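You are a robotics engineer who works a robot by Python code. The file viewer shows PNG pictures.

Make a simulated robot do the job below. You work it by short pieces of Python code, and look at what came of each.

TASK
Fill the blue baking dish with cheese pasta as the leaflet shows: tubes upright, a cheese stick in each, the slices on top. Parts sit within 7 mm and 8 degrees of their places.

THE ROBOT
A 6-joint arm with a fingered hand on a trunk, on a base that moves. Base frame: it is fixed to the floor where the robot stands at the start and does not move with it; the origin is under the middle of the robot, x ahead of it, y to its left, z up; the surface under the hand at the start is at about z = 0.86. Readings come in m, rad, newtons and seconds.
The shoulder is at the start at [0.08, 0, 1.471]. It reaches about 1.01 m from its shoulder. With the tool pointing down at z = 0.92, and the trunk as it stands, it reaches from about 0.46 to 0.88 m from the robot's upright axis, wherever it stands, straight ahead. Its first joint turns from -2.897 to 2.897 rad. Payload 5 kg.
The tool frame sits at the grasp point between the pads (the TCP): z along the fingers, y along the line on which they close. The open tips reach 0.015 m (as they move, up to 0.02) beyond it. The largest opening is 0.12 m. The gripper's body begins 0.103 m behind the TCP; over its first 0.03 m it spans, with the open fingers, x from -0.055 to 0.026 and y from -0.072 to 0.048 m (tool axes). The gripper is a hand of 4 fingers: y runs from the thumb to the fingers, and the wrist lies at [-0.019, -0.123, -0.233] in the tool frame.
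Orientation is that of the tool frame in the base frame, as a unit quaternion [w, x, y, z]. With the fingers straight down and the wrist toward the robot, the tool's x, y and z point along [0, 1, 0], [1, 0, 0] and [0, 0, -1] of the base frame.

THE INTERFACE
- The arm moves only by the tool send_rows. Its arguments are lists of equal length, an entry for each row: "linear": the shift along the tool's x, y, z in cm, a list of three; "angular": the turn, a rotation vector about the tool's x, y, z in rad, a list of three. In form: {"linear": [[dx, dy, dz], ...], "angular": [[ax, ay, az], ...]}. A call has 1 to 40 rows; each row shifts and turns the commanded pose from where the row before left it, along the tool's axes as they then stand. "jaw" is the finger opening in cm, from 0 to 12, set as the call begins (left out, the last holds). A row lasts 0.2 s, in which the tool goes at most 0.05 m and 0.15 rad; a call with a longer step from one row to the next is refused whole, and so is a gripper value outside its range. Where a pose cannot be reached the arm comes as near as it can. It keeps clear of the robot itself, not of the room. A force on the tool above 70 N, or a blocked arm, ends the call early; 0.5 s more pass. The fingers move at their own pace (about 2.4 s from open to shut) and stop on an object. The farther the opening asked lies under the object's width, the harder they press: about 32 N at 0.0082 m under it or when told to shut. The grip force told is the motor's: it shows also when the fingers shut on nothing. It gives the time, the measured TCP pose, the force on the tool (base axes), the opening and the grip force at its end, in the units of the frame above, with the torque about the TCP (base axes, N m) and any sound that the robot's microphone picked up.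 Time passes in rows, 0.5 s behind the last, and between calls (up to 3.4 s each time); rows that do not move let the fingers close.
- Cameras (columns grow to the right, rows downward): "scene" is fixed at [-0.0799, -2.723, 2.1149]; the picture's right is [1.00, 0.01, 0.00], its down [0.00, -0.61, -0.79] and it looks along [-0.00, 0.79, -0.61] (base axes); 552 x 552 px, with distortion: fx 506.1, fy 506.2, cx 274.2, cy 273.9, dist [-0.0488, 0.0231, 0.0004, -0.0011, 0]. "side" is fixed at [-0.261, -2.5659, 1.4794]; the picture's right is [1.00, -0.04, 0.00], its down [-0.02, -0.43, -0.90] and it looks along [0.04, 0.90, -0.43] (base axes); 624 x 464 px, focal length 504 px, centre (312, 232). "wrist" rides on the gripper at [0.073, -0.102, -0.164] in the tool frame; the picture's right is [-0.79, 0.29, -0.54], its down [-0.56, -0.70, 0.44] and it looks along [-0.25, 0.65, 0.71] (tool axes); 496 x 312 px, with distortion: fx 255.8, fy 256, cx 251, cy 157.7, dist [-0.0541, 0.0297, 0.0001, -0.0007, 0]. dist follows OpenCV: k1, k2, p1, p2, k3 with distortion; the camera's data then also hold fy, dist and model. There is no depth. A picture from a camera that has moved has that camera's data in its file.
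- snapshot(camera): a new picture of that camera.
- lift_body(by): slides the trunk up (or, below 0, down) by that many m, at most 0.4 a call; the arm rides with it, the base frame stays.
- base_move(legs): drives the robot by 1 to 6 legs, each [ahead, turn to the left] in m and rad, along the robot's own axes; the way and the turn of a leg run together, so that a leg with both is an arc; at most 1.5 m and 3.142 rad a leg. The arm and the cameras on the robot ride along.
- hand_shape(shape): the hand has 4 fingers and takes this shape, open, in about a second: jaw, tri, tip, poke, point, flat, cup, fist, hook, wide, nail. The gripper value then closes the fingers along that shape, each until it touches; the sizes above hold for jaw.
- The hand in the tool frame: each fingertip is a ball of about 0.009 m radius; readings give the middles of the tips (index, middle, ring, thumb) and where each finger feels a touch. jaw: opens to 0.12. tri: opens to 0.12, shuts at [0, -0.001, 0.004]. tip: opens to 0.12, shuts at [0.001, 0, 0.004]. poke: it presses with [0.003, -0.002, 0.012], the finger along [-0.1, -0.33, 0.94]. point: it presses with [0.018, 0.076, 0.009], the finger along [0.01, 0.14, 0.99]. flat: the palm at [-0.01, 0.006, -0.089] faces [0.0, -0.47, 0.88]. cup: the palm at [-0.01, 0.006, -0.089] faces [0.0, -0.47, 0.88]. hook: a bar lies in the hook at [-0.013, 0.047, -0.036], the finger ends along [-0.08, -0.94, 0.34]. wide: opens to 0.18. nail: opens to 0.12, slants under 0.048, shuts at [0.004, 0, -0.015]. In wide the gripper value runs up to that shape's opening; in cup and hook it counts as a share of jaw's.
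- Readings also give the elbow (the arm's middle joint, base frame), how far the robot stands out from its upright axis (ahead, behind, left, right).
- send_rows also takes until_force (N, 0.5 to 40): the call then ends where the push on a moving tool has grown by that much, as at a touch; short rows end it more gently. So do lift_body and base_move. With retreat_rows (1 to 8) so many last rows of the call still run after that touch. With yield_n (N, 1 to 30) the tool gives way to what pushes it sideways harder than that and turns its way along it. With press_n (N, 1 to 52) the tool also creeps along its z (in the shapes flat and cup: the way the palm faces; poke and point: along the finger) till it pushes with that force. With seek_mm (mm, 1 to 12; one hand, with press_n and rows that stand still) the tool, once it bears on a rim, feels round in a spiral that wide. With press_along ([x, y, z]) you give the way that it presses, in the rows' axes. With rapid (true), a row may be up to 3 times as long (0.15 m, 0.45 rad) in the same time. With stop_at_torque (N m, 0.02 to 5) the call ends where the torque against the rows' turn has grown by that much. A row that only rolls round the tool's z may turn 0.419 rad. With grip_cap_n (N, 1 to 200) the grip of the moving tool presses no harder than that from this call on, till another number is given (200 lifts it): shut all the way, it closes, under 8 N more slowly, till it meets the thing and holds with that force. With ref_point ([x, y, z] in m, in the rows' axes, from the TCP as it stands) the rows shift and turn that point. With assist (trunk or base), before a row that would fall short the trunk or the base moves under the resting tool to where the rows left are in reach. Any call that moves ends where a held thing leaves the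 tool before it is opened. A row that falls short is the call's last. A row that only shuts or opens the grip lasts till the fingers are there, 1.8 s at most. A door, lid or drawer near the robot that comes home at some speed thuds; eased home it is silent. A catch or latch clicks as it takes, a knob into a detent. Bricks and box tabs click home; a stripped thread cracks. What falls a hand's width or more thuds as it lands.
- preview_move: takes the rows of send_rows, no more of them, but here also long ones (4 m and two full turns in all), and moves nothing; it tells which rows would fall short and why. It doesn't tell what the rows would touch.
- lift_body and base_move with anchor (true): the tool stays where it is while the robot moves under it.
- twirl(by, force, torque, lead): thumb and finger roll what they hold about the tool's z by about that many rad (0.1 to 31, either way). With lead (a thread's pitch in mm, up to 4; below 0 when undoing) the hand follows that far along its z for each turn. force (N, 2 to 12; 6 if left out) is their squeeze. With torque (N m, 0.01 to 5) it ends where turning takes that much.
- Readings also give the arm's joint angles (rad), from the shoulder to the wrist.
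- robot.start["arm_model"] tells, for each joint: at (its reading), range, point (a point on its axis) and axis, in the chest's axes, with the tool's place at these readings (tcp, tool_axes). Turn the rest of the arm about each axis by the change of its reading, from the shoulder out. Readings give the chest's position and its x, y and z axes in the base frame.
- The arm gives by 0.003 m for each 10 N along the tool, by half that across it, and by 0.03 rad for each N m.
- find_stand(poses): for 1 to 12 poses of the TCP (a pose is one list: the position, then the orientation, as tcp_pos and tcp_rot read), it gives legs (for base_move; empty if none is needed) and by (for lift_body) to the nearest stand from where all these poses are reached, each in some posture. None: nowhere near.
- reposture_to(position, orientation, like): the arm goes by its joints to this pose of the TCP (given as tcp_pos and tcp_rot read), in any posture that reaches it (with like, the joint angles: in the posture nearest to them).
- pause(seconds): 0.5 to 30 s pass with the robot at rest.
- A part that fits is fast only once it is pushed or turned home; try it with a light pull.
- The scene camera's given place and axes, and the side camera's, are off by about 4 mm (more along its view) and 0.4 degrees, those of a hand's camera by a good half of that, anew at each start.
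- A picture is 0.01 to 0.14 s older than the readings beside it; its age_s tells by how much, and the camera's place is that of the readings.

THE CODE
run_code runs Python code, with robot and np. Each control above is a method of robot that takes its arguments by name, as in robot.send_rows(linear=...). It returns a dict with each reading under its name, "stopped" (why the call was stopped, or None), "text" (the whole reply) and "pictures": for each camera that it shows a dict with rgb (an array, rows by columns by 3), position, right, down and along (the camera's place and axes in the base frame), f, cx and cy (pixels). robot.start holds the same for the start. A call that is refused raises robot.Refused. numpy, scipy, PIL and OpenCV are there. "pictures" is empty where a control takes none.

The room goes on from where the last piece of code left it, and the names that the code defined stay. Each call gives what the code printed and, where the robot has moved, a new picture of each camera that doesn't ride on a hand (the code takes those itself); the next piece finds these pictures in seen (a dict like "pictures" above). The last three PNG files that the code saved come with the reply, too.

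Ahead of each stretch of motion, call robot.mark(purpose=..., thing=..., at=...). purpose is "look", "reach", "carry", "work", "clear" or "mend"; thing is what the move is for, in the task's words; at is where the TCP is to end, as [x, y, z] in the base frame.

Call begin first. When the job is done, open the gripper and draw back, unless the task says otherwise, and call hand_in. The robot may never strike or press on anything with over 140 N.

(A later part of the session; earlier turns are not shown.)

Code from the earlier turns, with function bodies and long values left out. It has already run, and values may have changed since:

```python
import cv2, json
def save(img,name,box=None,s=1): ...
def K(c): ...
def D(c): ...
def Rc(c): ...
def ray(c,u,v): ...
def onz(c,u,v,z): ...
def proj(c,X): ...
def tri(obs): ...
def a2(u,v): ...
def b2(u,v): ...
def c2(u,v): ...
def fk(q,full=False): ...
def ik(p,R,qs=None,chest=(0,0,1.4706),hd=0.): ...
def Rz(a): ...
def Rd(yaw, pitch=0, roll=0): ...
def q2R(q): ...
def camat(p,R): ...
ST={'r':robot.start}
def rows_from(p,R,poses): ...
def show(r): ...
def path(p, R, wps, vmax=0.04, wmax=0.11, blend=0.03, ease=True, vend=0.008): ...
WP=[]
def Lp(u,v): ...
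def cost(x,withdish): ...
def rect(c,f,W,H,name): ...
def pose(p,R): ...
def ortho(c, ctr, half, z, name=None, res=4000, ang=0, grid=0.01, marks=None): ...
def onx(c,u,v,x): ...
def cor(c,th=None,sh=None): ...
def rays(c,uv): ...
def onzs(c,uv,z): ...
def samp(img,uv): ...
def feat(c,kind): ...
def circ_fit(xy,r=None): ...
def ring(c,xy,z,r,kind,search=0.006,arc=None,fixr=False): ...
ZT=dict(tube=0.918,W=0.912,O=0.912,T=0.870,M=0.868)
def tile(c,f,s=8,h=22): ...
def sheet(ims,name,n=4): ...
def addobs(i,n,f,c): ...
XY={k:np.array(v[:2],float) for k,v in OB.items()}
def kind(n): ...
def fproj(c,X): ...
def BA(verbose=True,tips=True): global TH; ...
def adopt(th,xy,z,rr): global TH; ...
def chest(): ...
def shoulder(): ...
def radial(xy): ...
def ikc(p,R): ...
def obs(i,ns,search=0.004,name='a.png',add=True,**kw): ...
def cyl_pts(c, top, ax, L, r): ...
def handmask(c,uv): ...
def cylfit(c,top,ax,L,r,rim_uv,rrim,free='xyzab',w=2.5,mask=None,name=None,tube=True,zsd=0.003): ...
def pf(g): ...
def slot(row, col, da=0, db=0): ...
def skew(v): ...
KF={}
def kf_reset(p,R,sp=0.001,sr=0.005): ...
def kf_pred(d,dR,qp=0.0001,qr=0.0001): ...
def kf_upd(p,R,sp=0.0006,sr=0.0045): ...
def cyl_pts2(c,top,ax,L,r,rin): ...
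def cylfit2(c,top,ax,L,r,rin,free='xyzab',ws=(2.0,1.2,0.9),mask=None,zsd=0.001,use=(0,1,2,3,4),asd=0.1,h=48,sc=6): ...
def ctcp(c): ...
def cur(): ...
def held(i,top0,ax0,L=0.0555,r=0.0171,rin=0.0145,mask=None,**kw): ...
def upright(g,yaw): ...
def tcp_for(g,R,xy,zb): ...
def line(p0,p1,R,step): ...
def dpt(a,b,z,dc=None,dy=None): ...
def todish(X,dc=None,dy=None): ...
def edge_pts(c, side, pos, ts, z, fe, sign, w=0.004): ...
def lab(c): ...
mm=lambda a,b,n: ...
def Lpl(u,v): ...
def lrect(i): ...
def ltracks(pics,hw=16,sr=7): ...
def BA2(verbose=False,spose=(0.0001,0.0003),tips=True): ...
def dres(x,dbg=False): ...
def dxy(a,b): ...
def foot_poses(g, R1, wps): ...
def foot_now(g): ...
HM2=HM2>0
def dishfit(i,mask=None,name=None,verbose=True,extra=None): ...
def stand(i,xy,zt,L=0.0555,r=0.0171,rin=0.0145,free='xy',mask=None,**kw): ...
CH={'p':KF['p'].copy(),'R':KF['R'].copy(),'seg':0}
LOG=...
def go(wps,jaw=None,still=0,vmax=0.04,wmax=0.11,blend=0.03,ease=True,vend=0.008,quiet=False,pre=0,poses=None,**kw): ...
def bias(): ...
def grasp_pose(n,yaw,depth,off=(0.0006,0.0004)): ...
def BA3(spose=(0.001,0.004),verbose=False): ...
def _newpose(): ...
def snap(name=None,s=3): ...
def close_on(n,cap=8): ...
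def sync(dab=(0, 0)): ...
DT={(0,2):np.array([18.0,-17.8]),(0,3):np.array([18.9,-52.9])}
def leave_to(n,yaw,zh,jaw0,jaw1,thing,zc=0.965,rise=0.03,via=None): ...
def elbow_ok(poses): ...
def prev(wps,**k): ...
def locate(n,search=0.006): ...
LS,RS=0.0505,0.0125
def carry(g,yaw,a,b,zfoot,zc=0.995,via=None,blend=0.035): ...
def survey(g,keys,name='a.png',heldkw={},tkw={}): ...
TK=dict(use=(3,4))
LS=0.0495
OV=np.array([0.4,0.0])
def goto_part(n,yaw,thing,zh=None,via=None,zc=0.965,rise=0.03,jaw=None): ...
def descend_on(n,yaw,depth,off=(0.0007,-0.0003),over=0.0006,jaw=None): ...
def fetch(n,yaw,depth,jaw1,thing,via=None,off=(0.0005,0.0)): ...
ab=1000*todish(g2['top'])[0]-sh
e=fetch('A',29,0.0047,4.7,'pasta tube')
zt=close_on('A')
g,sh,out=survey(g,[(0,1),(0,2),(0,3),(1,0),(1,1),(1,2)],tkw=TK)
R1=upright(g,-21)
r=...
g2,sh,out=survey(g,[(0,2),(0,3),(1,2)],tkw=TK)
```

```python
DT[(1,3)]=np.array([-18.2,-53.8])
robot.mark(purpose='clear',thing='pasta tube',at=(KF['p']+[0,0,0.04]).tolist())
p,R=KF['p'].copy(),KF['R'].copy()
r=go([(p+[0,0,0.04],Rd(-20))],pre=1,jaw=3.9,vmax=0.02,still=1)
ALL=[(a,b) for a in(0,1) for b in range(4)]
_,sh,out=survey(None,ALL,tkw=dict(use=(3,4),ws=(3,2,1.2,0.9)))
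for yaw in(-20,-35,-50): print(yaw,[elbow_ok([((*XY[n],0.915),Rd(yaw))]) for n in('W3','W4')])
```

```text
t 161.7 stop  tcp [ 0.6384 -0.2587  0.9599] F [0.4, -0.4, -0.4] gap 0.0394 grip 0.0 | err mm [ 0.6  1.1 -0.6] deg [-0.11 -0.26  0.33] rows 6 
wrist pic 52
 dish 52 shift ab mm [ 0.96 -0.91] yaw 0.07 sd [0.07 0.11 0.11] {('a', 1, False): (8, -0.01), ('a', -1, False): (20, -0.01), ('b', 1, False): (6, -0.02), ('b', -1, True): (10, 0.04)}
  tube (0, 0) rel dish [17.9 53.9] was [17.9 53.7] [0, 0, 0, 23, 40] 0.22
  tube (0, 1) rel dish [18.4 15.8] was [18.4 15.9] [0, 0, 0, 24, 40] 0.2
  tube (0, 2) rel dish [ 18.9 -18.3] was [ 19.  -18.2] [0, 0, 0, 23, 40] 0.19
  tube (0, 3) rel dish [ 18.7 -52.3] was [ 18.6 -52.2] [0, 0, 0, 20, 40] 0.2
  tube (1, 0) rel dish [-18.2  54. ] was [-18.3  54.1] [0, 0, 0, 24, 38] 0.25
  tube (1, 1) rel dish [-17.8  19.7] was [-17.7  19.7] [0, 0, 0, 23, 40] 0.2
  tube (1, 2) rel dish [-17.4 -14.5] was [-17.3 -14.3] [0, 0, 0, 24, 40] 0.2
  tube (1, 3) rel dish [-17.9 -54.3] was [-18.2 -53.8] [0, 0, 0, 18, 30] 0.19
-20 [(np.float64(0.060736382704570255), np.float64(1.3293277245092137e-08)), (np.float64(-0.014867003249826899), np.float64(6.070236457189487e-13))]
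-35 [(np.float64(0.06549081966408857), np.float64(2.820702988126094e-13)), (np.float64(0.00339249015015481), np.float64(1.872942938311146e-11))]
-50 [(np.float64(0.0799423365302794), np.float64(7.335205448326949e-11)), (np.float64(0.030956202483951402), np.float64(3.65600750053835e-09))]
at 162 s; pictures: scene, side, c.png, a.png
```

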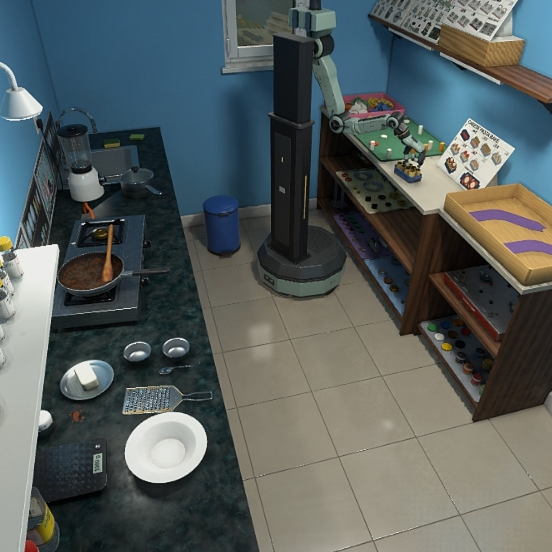

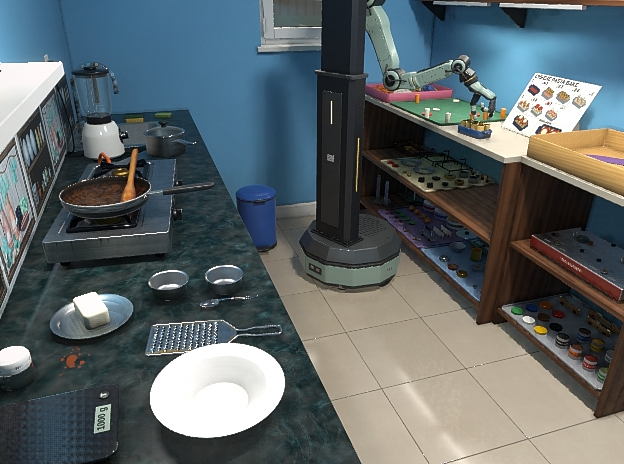

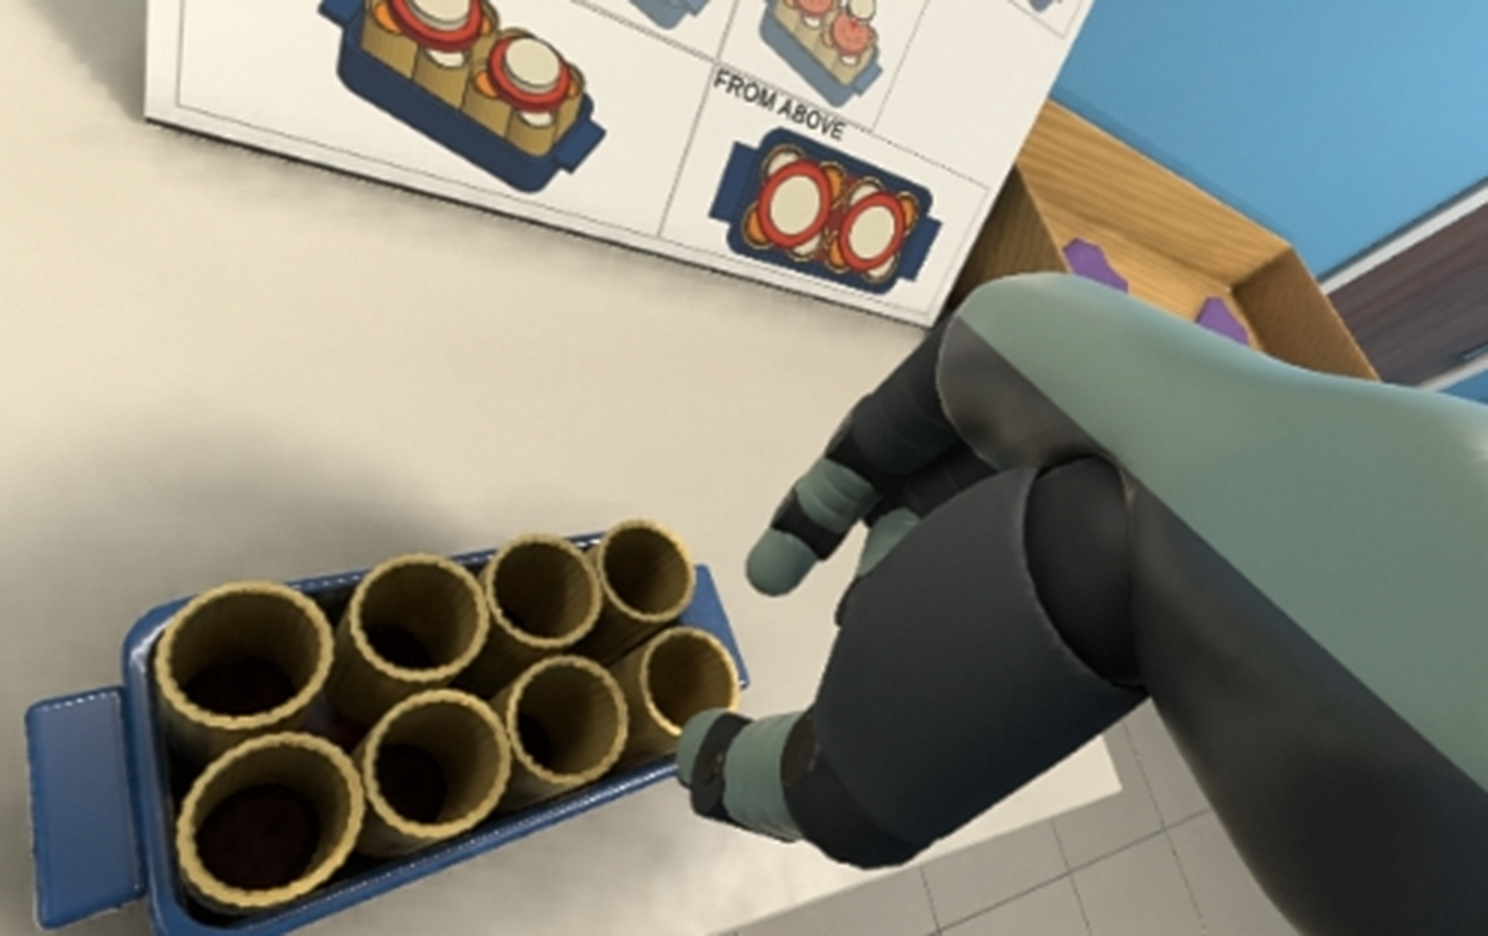

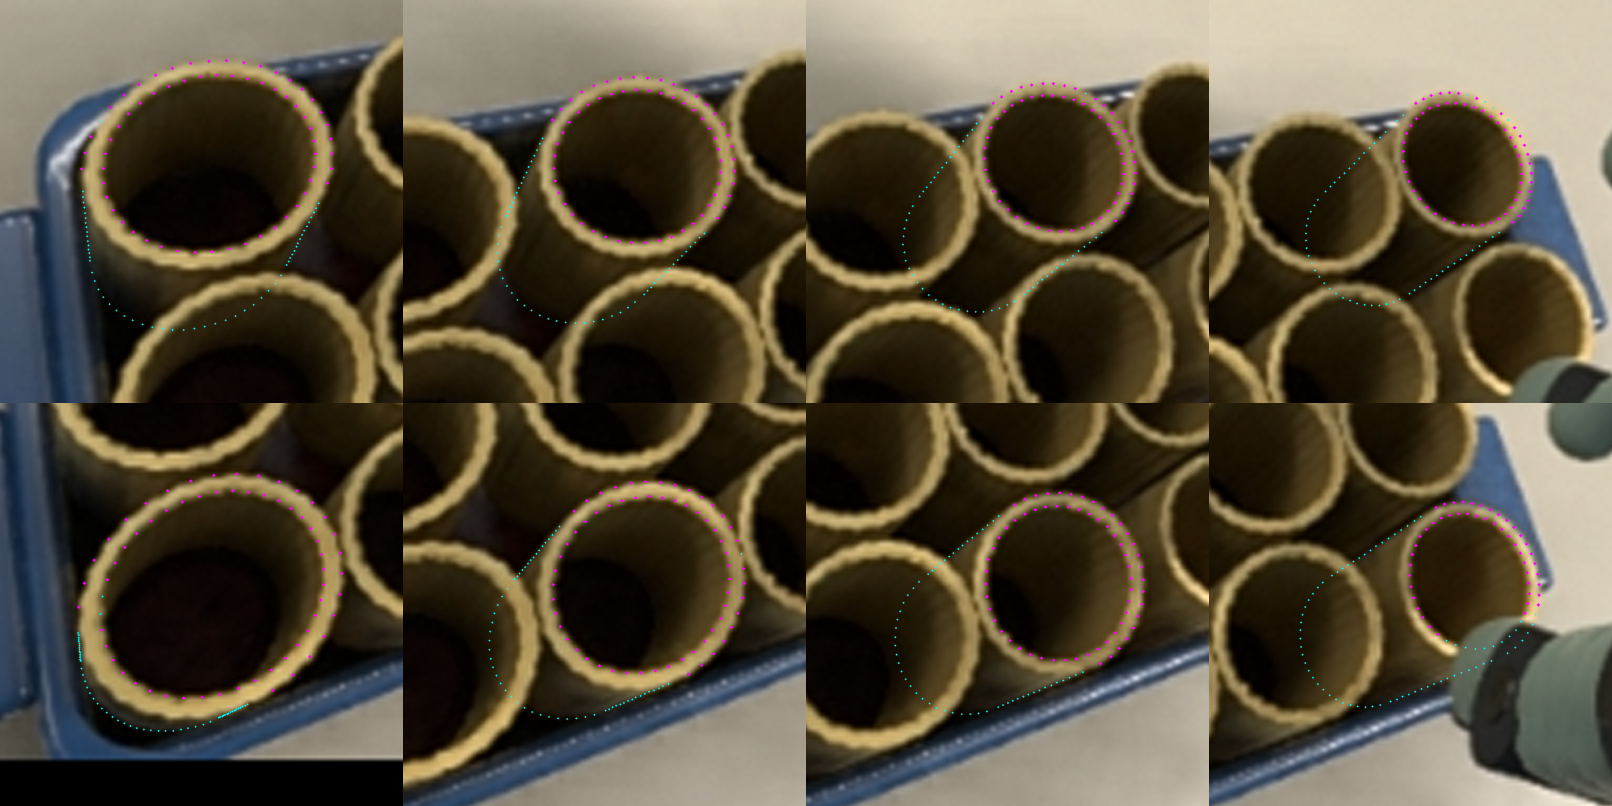

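```python
DT.update(out);ZT['dtube']=0.9235;ST['thing']='white cheese stick'
XY['W3']=XY['W3']+[0.001,-0.001]
goto_part('W3',-20,'white cheese stick',rise=0.003)
g0=locate('W3');save(WP[-1]['rgb'],'c.png',None,3);iW=len(WP)-1
assert np.linalg.norm(cur()[0][:2]-XY['W3'])<0.006 and sum(g0['n'])>40
g1=descend_on('W3',-20,0.0065,off=(0.0005,-0.0005));sheet([g0['im'],g1['im']],'b.png',2)
print(fproj(cor(WP[iW]),np.r_[XY['W4'],ZT['W']])*3)
```

```text
preview 12 every row is in reach elbow 0.068 ik 0.0
t 164.4 stop  tcp [0.5672 0.0262 0.9442] F [-0.2, 0.7, 0.2] gap 0.0394 grip 0.1 | err mm [-0.1 -4.3 -0.2] deg [-0.04 -0.13  0.26] rows 13 
wrist pic 53
  W3 at [0.5668 0.0314 0.9164] moved [-0.5  0.9] ring [-0.1  0. ] [16, 3, 22, 24, 16] in tool [ 4.7 -2.2 27.8]
t 165.4 stop  tcp [0.5682 0.0306 0.9192] F [-1.2, -0.4, -0.7] gap 0.0394 grip 0.2 | err mm [ 1.1 -0.2  5.9] deg [-0.05 -0.13  0.31] rows 4 
wrist pic 54
  W3 at [0.5676 0.0307 0.9164] moved [ 0.8 -0.7] ring [ 0.  -0.2] [16, 4, 19, 22, 19] in tool [-0.1 -0.7  2.9]
[[ 105.916  1039.7582]]
at 165 s; pictures: scene, side, c.png, b.png
```

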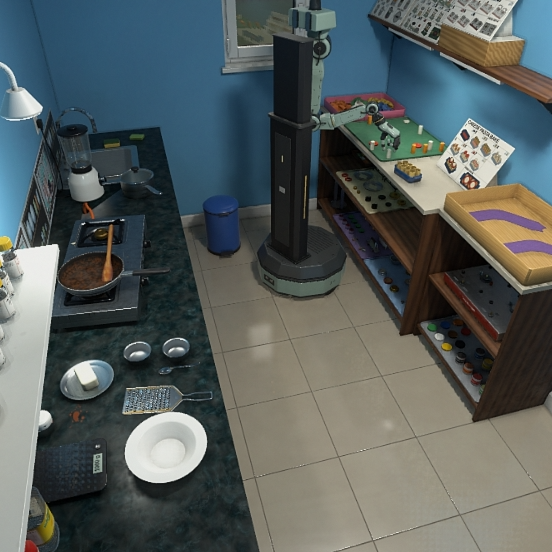

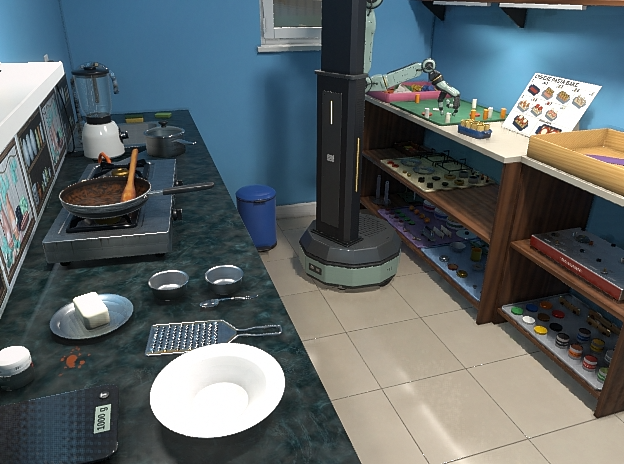

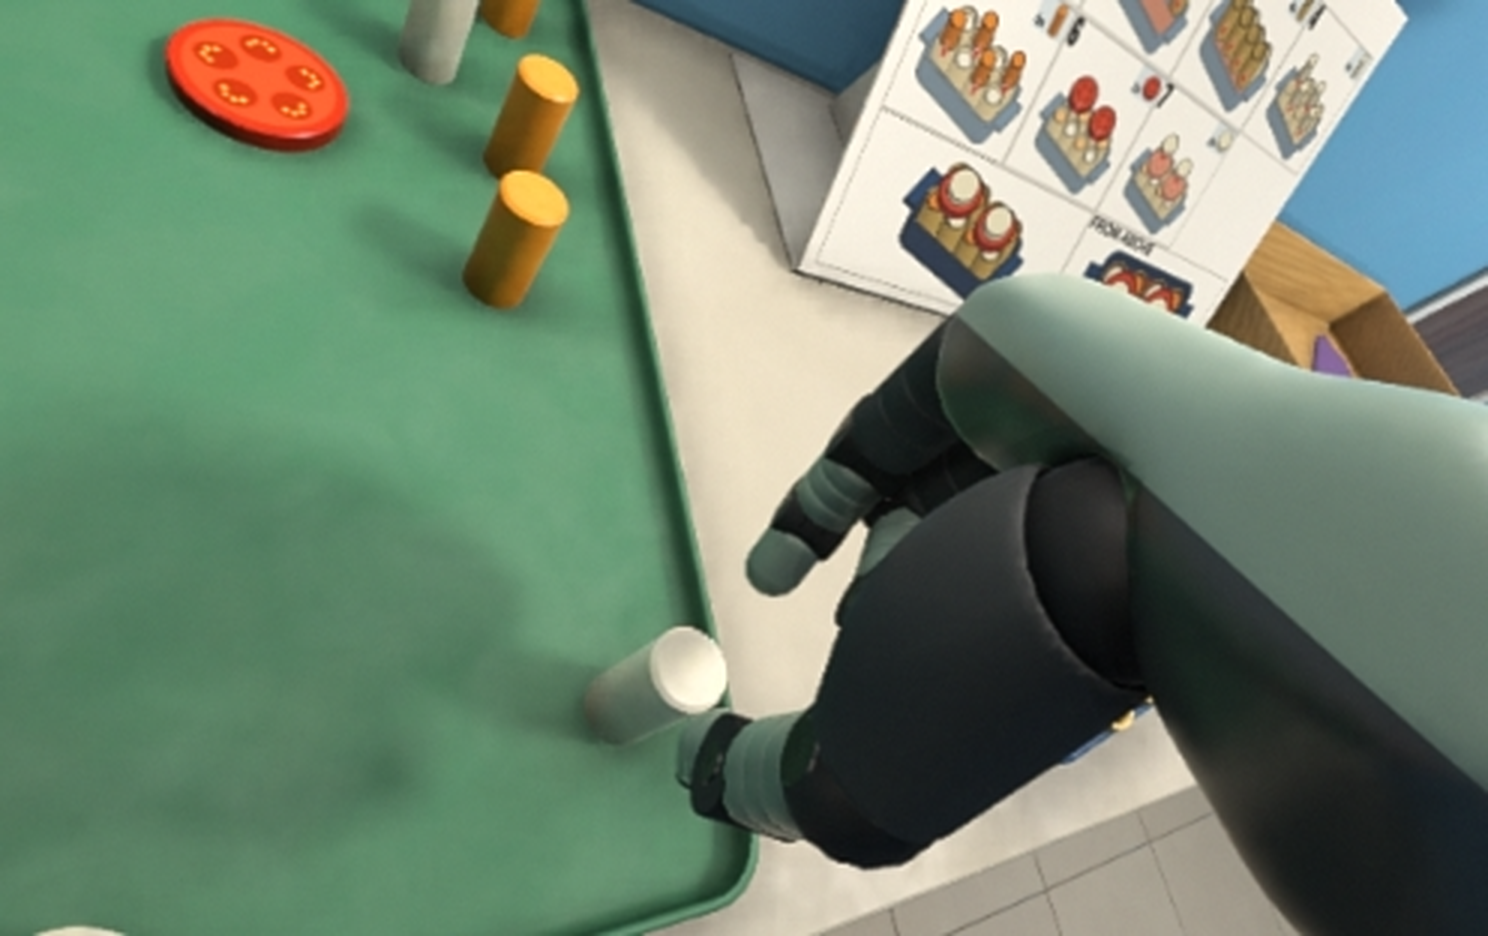

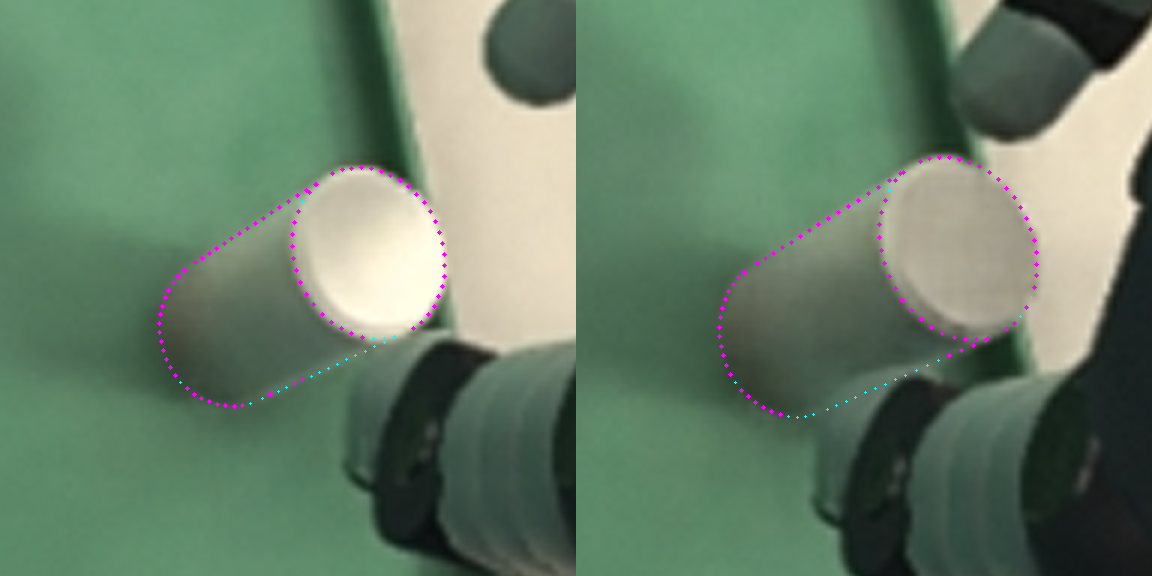

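```python
print(ST['r']['text'])
for l in LOG[-4:]: print(l['q'],l['cp'],l['p'],l['ch'])
```

```text
t: 165.4
tcp_pos: [0.5681, 0.0308, 0.9189]
tcp_rot: [0.0, 0.817, 0.576, 0.002]
ft_force: [-1.2, -0.4, -0.7]
wrist_torque: [0.0, -0.01, 0.03]
finger_gap: 0.0394
grip_force: 0.2
shape: tip
fingertips: [[-0.0004, 0.0291, 0.0043], [-0.0116, -0.0048, -0.0554], [-0.033, -0.0075, -0.0661], [-0.0005, -0.0285, 0.0037]]
joint angles: [0.829, -0.161, 0.0, 2.103, -0.152, -1.312, 0.237]
elbow: [0.1154, 0.0864, 1.0621]
joints allow a turn about the tool's z of: [1.222, -1.745]
trunk travel left (down, up): [-0.75, 0.09]
robot x, y, heading: [0.0848, 0.0312, 0.73]
stands out: [0.409, 0.296, 0.338, 0.387]
chest position: [0.0826, 0.0316, 1.4712]
chest axes: [[0.7454, 0.6667, 0.0], [-0.6667, 0.7454, 0.0], [0.0, -0.0001, 1.0]]
[ 1.435  0.288  0.     1.578  0.213 -1.25  -0.349] [ 0.6377 -0.2599  0.9204] [ 0.6377 -0.2599  0.9204] [0.0826, 0.0316, 1.4712]
[ 1.44   0.312  0.     1.66   0.225 -1.36  -0.344] [ 0.6377 -0.2599  0.9582] [ 0.6384 -0.2587  0.9599] [0.0828, 0.0313, 1.4712]
[ 0.843 -0.14   0.     2.166 -0.14  -1.391  0.211] [0.5696 0.0199 0.9459] [0.5672 0.0262 0.9442] [0.0827, 0.0315, 1.4712]
[ 0.829 -0.161  0.     2.103 -0.152 -1.312  0.237] [0.5696 0.0247 0.9241] [0.5682 0.0306 0.9192] [0.0826, 0.0316, 1.4712]
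at 165 s; pictures: none, as the robot has not moved
```

```python
print(np.linalg.svd(KF['R'])[1])
def orth(R):
    U,_,V=np.linalg.svd(R);return U@V
def kf_pred(d,dR,qp=0.0001,qr=0.0001):
    w=KF['R']@d;F=np.eye(6);F[:3,3:]=-skew(w);KF['p']=KF['p']+w;KF['R']=orth(KF['R']@dR);KF['P']=F@KF['P']@F.T+np.diag([qp**2]*3+[qr**2]*3);CH['R']=orth(CH['R'])
p,R=cur();kf_reset(p,Rd(-20),0.0006,0.003);CH.update(p=KF['p'].copy(),R=KF['R'].copy(),seg=CH['seg']+1)
g1=descend_on('W3',-20,0.0065,off=(0.0005,-0.0005),over=0);sheet([g1['im']],'b.png',1)
print(np.linalg.svd(KF['R'])[1])
```

```text
[1.0004 0.8996 0.5953]
t 166.1 stop  tcp [0.5672 0.0302 0.9123] F [-0.5, 0.1, -0.9] gap 0.0394 grip 0.1 | err mm [-0.6  0.1 -1.1] deg [ 0.01 -0.21  0.31] rows 1 
wrist pic 55
  W3 at [0.5669 0.0319 0.9164] moved [-0.7  1.2] ring [0.2 0.6] [16, 6, 18, 21, 20] in tool [ 1.5 -0.9 -4.1]
[1. 1. 1.]
at 166 s; pictures: scene, side, b.png
```

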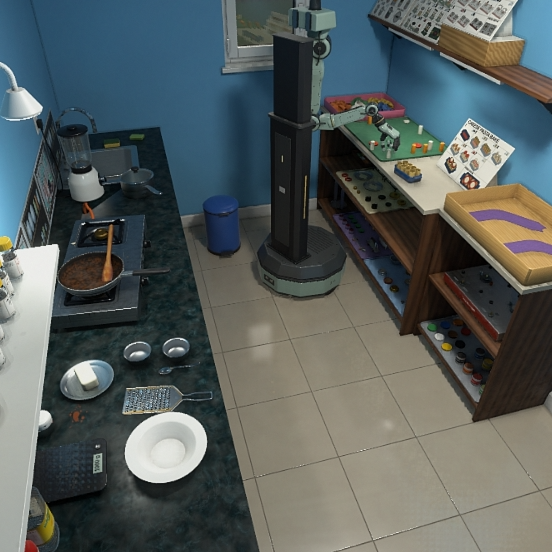

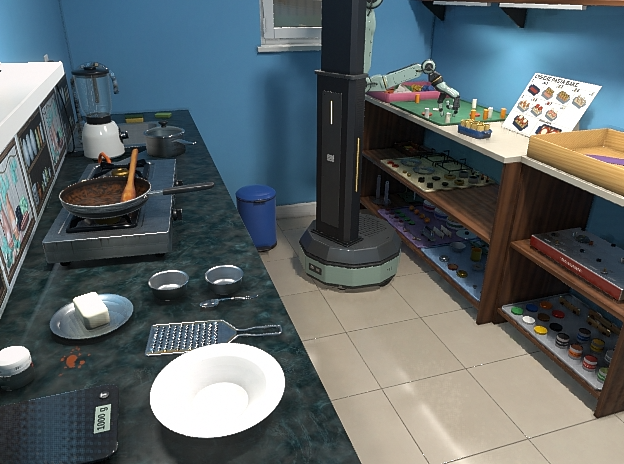

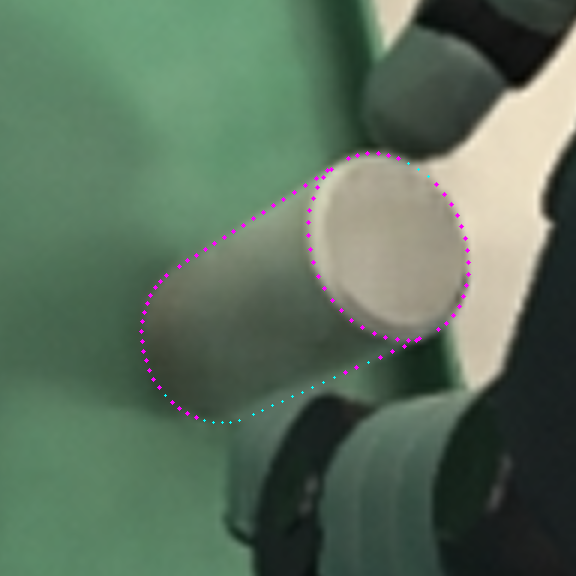

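```python
zt=close_on('W3');c=snap();print(ST['r']['fingertips'])
HS=np.zeros((312,496),np.uint8);cv2.fillPoly(HS,[np.array([(227,234),(232,226),(243,221),(256,225),(267,224),(272,205),(290,180),(330,150),(495,150),(495,311),(270,311),(227,262)])],1);HS=HS>0
SK=dict(L=LS,r=RS,rin=0,mask=HS)
g=held(len(WP)-1,[0.001,-0.001,zt],[0,0,1],ws=(3,2,1.2,0.9),**SK);sheet([g['im']],'a.png',1)
save(c['rgb'],'c.png',(190,160,300,280),9)
```

```text
t 167.6 stop  tcp [0.5672 0.0302 0.9123] F [0.24, -0.04, -0.08] gap 0.021 grip 8.3 | err mm [-0.3  0.1 -0.5] deg [-0.01 -0.17  0.21] rows 1 
 touch [[0.0009, 0.0105, 0.005], None, None, [0.0018, -0.0142, 0.0024]]
wrist pic 56
[[0.0024, 0.0171, 0.005], [-0.011, -0.0041, -0.0608], [-0.0332, -0.008, -0.0708], [0.0002, -0.0218, 0.0032]]
 held: top [ 1.6 -2.1 -4.5] bot [ 1.7 -2.3 45. ] tilt [ 0.1 -0.2] world bot [0.5658 0.0326 0.8672] [16, 0, 19, 20, 11] 0.11
at 168 s; pictures: scene, side, a.png, c.png
```

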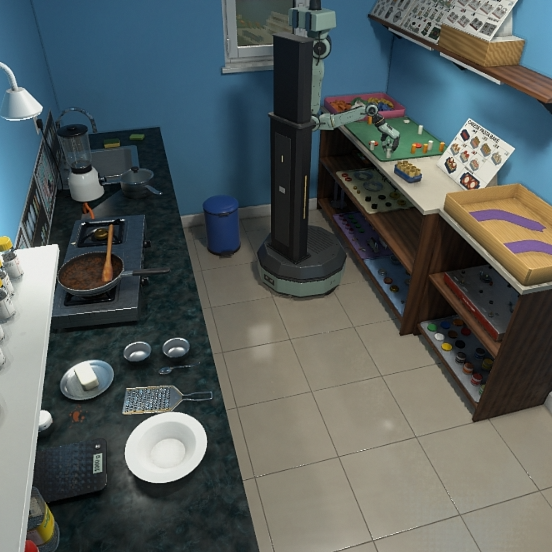

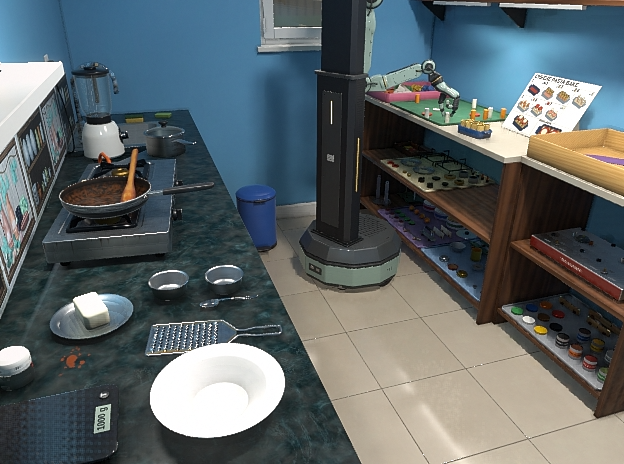

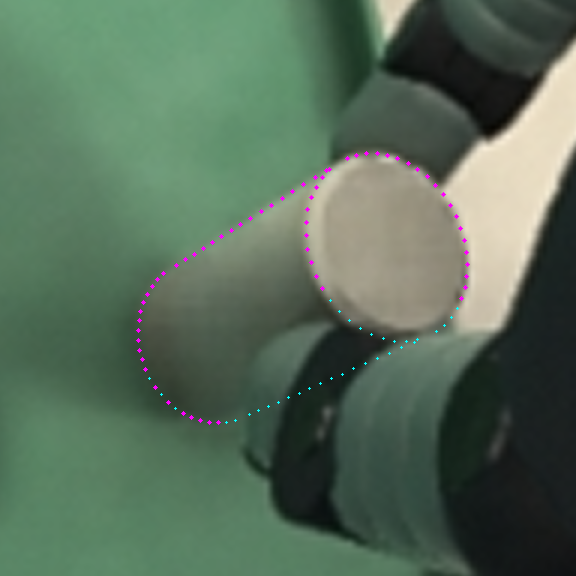

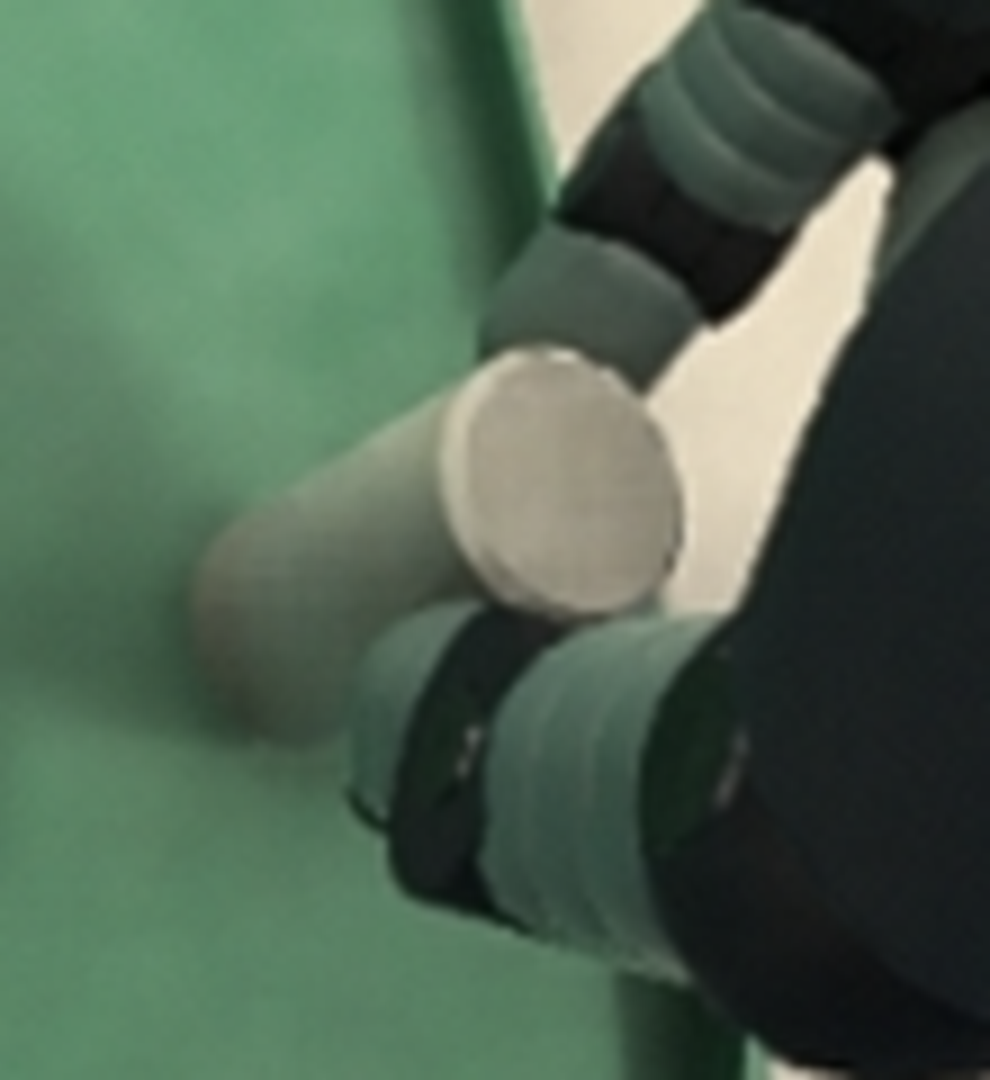

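```python
def stick_mask(i,g):
    cc=cor(WP[i]);X,_=cyl_pts2(cc,g['top'],g['ax'],g['L'],g['r']+0.0008,0);m=np.zeros((312,496),np.uint8)
    cv2.fillConvexPoly(m,cv2.convexHull(np.round(fproj(cc,X)).astype(np.int32)),1)
    cv2.fillPoly(m,[np.array([(242,198),(249,180),(275,138),(312,98),(335,84),(495,84),(495,200),(265,205)])],1)
    return cv2.dilate(m,np.ones((3,3),np.uint8)).astype(bool)|HS
def aim(g,k):
    c=snap('c.png');i=len(WP)-1;g=held(i,g['tt'],g['ta'],ws=(2.5,1.5,0.9),zsd=0.0005,**SK);m=stick_mask(i,g)
    def fits(sh,ws): return {q:stand(i,dxy(*(DT[q]+sh)),ZT['dtube'],mask=m,use=(4,),ws=ws) for q in ALL if (fproj(cor(c),dpt(*(DT[q]/1000),ZT['dtube']))[0]<[275,300]).all()}
    F=fits(np.zeros(2),(2.5,1.2));d={q:1000*todish(f['top'])[0]-DT[q] for q,f in F.items()};good=[q for q in F if F[q]['n'][4]>=24]
    sh=np.median([d[q] for q in good],0) if good else 1000*todish(np.r_[dishfit(i,mask=m|HM2)[0],0])[0]
    f=stand(i,dxy(*(DT[k]+sh)),ZT['dtube'],mask=m,use=(4,),ws=(1.5,1.0));own=1000*todish(f['top'])[0]
    foot=1000*todish(g['bot'])[0]
    print('  shifts',{q:(np.round(d[q],1).tolist(),F[q]['n'][4]) for q in F});dishfit(i,mask=m|HM2)
    print('  target by group',np.round(DT[k]+sh,1),'own',np.round(own,1),f['n'][4],'foot',np.round(foot,1),round(g['bot'][2],4),'axis',np.round(np.degrees(g['ax'][:2]),1))
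    sheet([g['im'],f['im']],'a.png',2)
    tg=own if f['n'][4]>=22 else (0.5*(own+DT[k]+sh) if f['n'][4]>=12 else DT[k]+sh)
    return g,tg,foot
r,R1=carry(g,-20,*DT[(0,0)],0.931)
g,tg,foot=aim(g,(0,0))
```

```text
preview 11 every row is in reach elbow 0.063 ik 0.0
t 170.2 stop  tcp [ 0.6252 -0.1467  0.9759] F [0.6, 0.1, -0.2] gap 0.0209 grip 8.0 | err mm [ 0.8  0.5 -0.1] deg [ 0.31  0.26 -0.21] rows 12 
wrist pic 57
 held: top [ 1.5 -2.2 -4.5] bot [ 1.5 -2.5 45. ] tilt [-0.1 -0.3] world bot [ 0.6233 -0.1444  0.931 ] [12, 0, 23, 16, 5] 0.12
numpy/_core/fromnumeric.py:3860: RuntimeWarning: Mean of empty slice.
  return _methods._mean(a, axis=axis, dtype=dtype,
numpy/_core/_methods.py:144: RuntimeWarning: invalid value encountered in scalar divide
  ret = ret.dtype.type(ret / rcount)
 dish 57 shift ab mm [-0.14  0.51] yaw 0.16 sd [0.42 0.25 0.53] {('a', 1, False): (5, 0.13), ('a', -1, False): (5, 0.08), ('b', 1, True): (9, 0.05)}
  shifts {(0, 0): ([-0.3, -0.6], 16), (0, 1): ([-0.0, -0.0], 0), (0, 2): ([0.0, 0.0], 0), (1, 0): ([-0.5, -0.7], 21), (1, 1): ([0.0, 0.0], 0)}
 dish 57 shift ab mm [-0.14  0.51] yaw 0.16 sd [0.42 0.25 0.53] {('a', 1, False): (5, 0.13), ('a', -1, False): (5, 0.08), ('b', 1, True): (9, 0.05)}
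  target by group [17.7 54.4] own [17.6 53.3] 16 foot [18.5 54.3] 0.931 axis [-0.4  0.1]
at 170 s; pictures: scene, side, c.png, a.png
```

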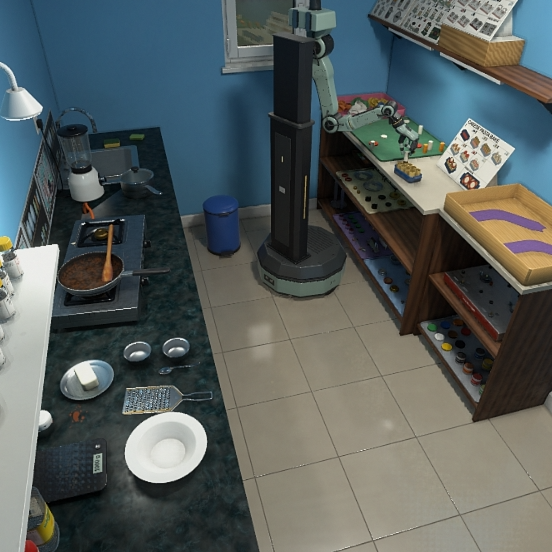

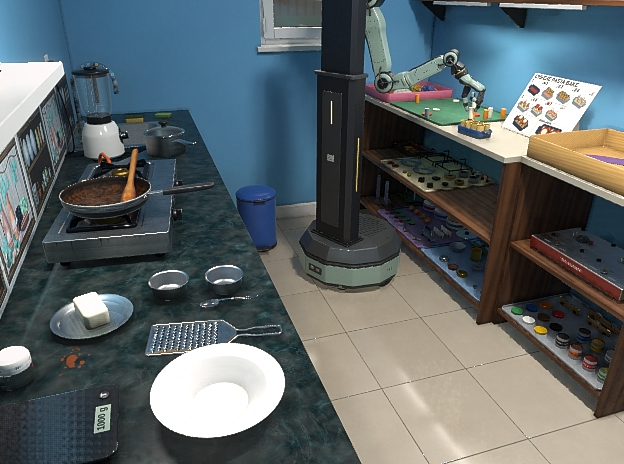

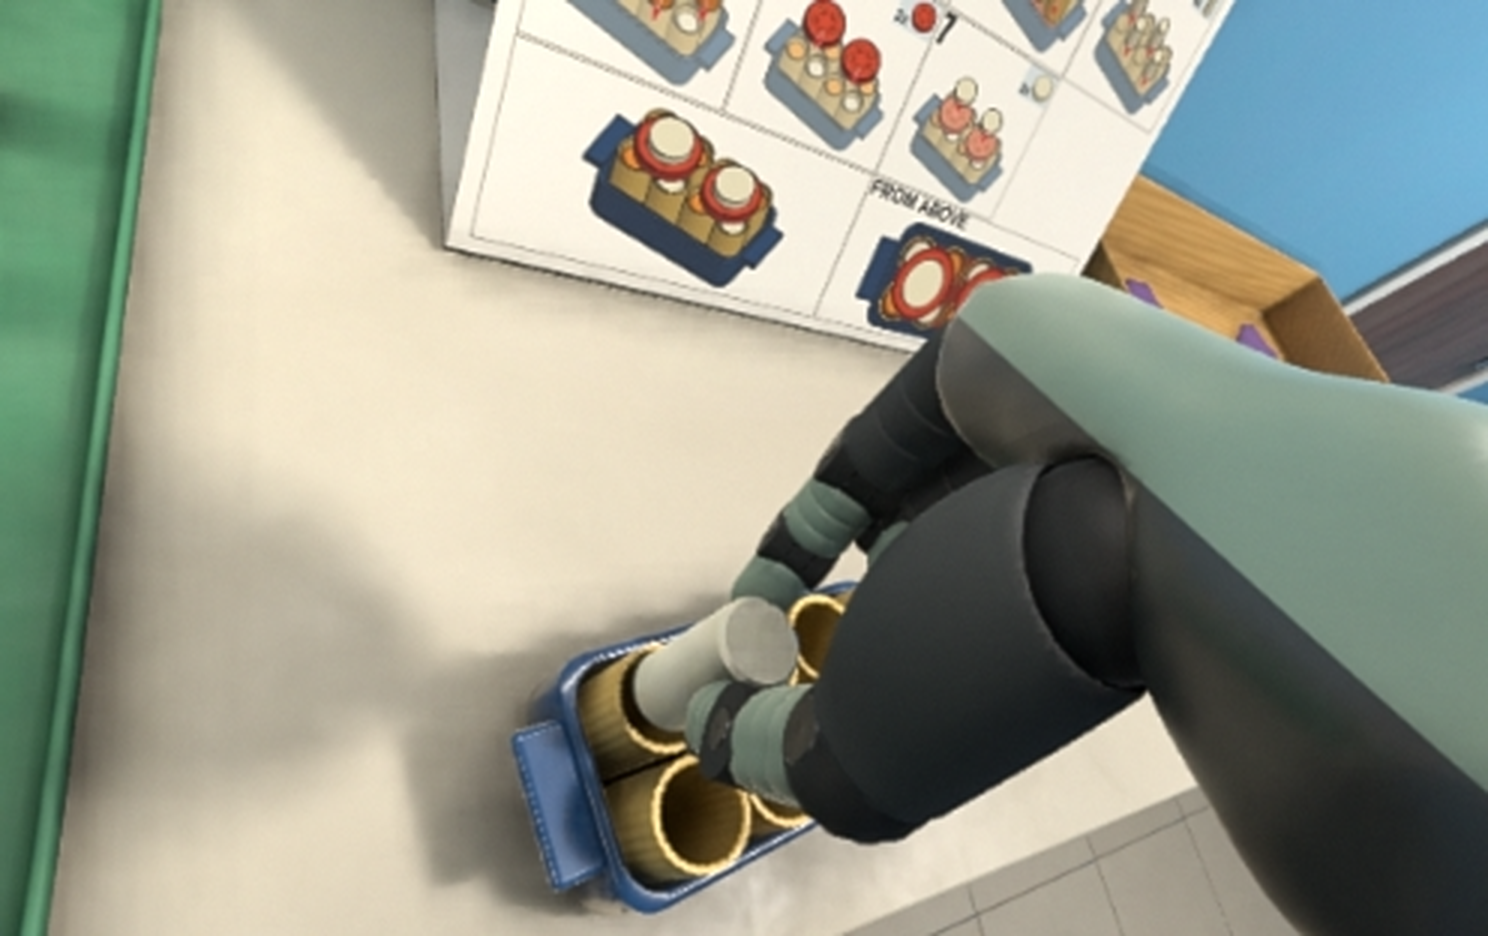

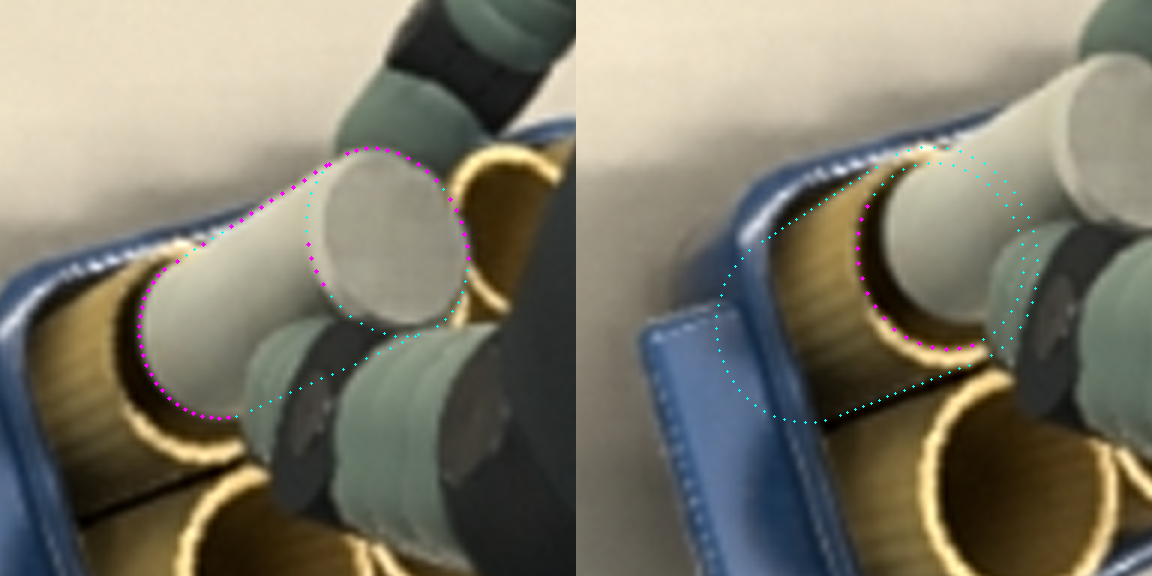

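```python
def insert(g,tg,ov=(0.3,0.0)):
    sync(-np.array(ov));R1=upright(g,np.degrees(np.arctan2(-KF['R'][0,0],KF['R'][1,0])))
    zend=0.9375-g['tb'][2];z0=foot_now(g)[2]
    r=go(None,poses=foot_poses(g,R1,[(*tg,min(z0-0.002,0.9275),0.002),(*tg,0.9205,0.0025),(*tg,zend+0.003,0.005),(*tg,zend,0.003)]),until_force=1.5)
    print(r['stopped'],foot_now(g),r.get('touch'));return r
r=insert(g,np.array([17.6,53.5]))
c=snap('c.png');g2=held(len(WP)-1,g['tt'],g['ta'],zsd=0.0005,use=(0,3,4),asd=0.02,**SK);sheet([g2['im']],'a.png',1)
```

```text
t 173.1 stop  tcp [ 0.6236 -0.1476  0.9386] F [-1.3, 0.3, 0.3] gap 0.0209 grip 7.8 | err mm [-0.8  0.   1.1] deg [ 0.09 -0.1  -0.1 ] rows 12 
None [17.0224 53.8991  0.8937] [[0.0006, 0.0115, 0.0051], None, None, [0.0013, -0.0138, 0.0032]]
wrist pic 58
 held: top [ 1.6 -2.2 -4.6] bot [ 1.4 -2.2 44.9] tilt [-0.2  0. ] world bot [ 0.6223 -0.1454  0.8937] [11, 0, 0, 20, 8] 0.18
at 173 s; pictures: scene, side, c.png, a.png
```

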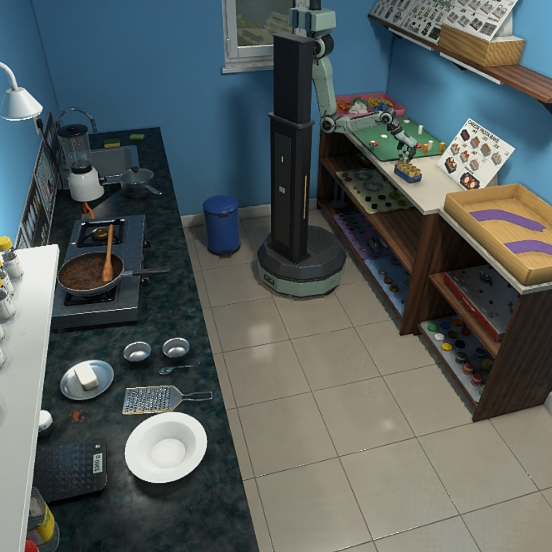

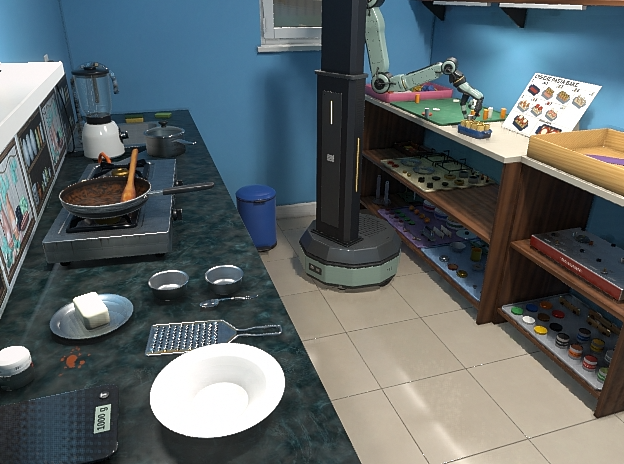

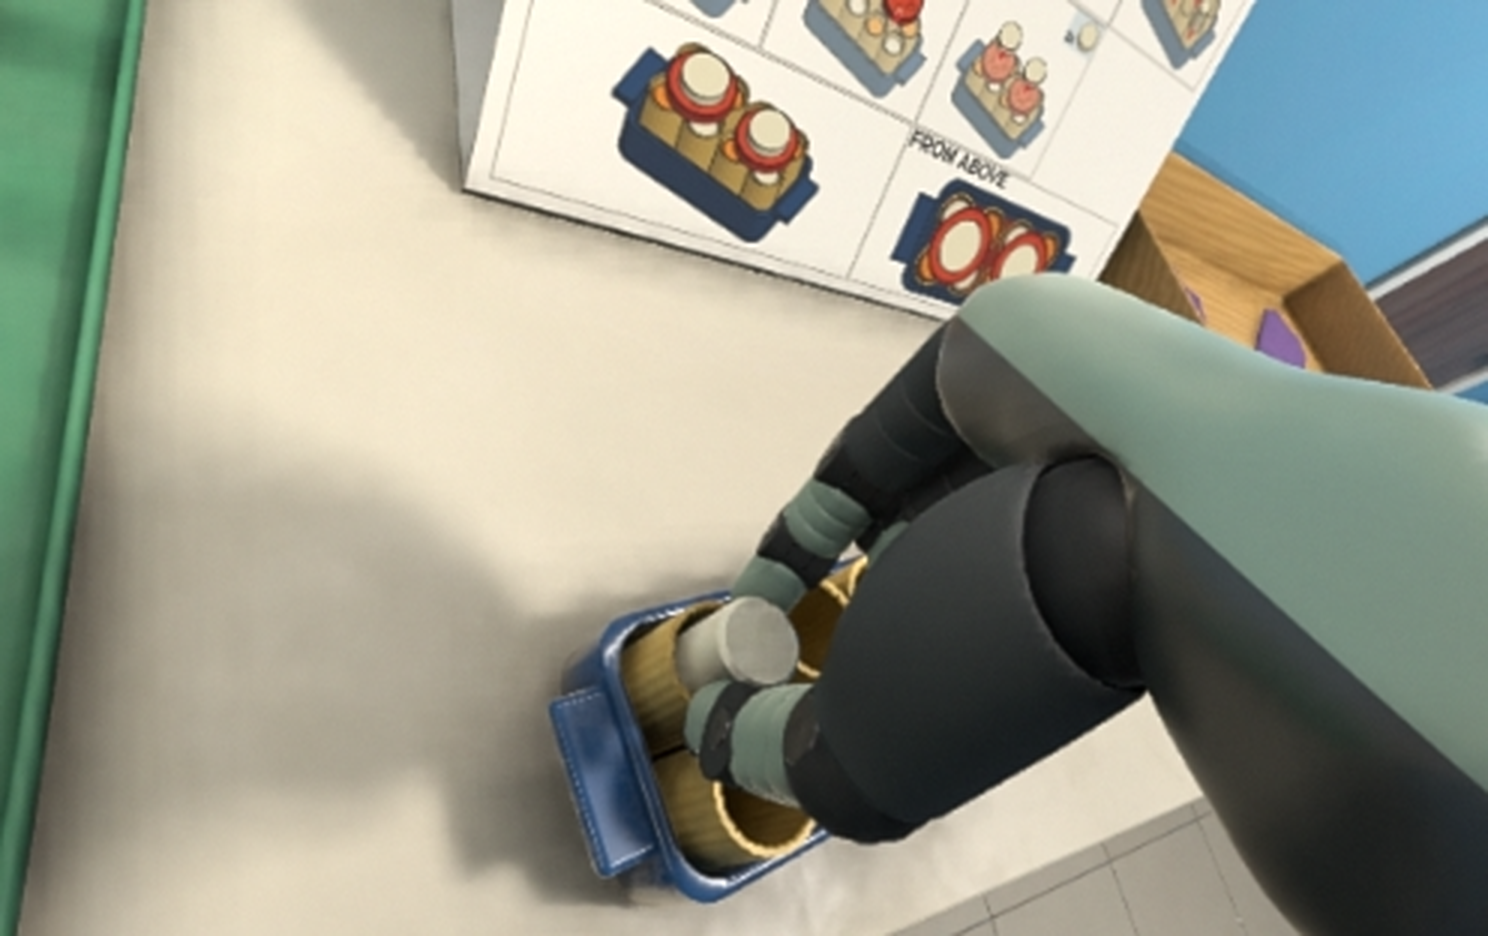

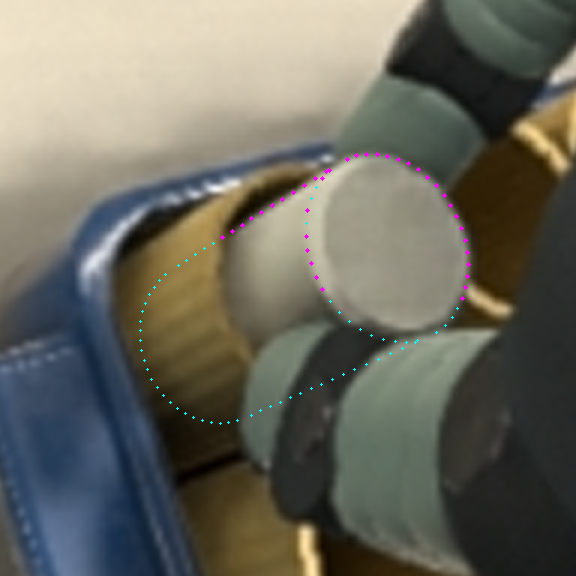

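```python
def letgo(name='a.png',jaw=3.8):
    robot.mark(purpose='clear',thing=ST['thing'],at=(KF['p']+[0,0,0.025]).tolist())
    r=go([],still=1,jaw=jaw);c=snap();save(c['rgb'],name,(150,150,330,300),5);return r
letgo()
cc=cor(WP[53]);a=onz(cc,*c2(75,927),ZT['W']);b=onz(cc,*c2(95,927),ZT['W']);t=(b-a)/np.linalg.norm(b-a);n=np.array([t[1],-t[0],0]);n*=np.sign((onz(cc,*c2(75,935),ZT['W'])-a)@n)
XY['W4']=(a+n*0.0125)[:2];print(XY['W4'])
for yaw in(-40,-50): print(yaw,[elbow_ok([((*XY['W4'],z),Rd(yaw))]) for z in(0.913,0.945,0.99)])
```

```text
t 174.8 stop  tcp [ 0.6238 -0.1476  0.9385] F [0.0, 0.14, -0.11] gap 0.0379 grip 0.1 | err mm [-0.2 -0.   0.3] deg [ 0.08 -0.1  -0.08] rows 1 
wrist pic 59
[0.4867 0.1498]
-40 [(np.float64(0.019211021580331063), np.float64(6.945991309451132e-08)), (np.float64(0.028681553381758432), np.float64(3.9530105616834514e-12)), (np.float64(0.04860232807931201), np.float64(1.580299783897804e-08))]
-50 [(np.float64(0.03875787607809655), np.float64(1.7189597737753733e-11)), (np.float64(0.04841123151905467), np.float64(7.952209737952841e-09)), (np.float64(0.06830551224055514), np.float64(3.716891975238494e-07))]
at 175 s; pictures: scene, side, a.png
```

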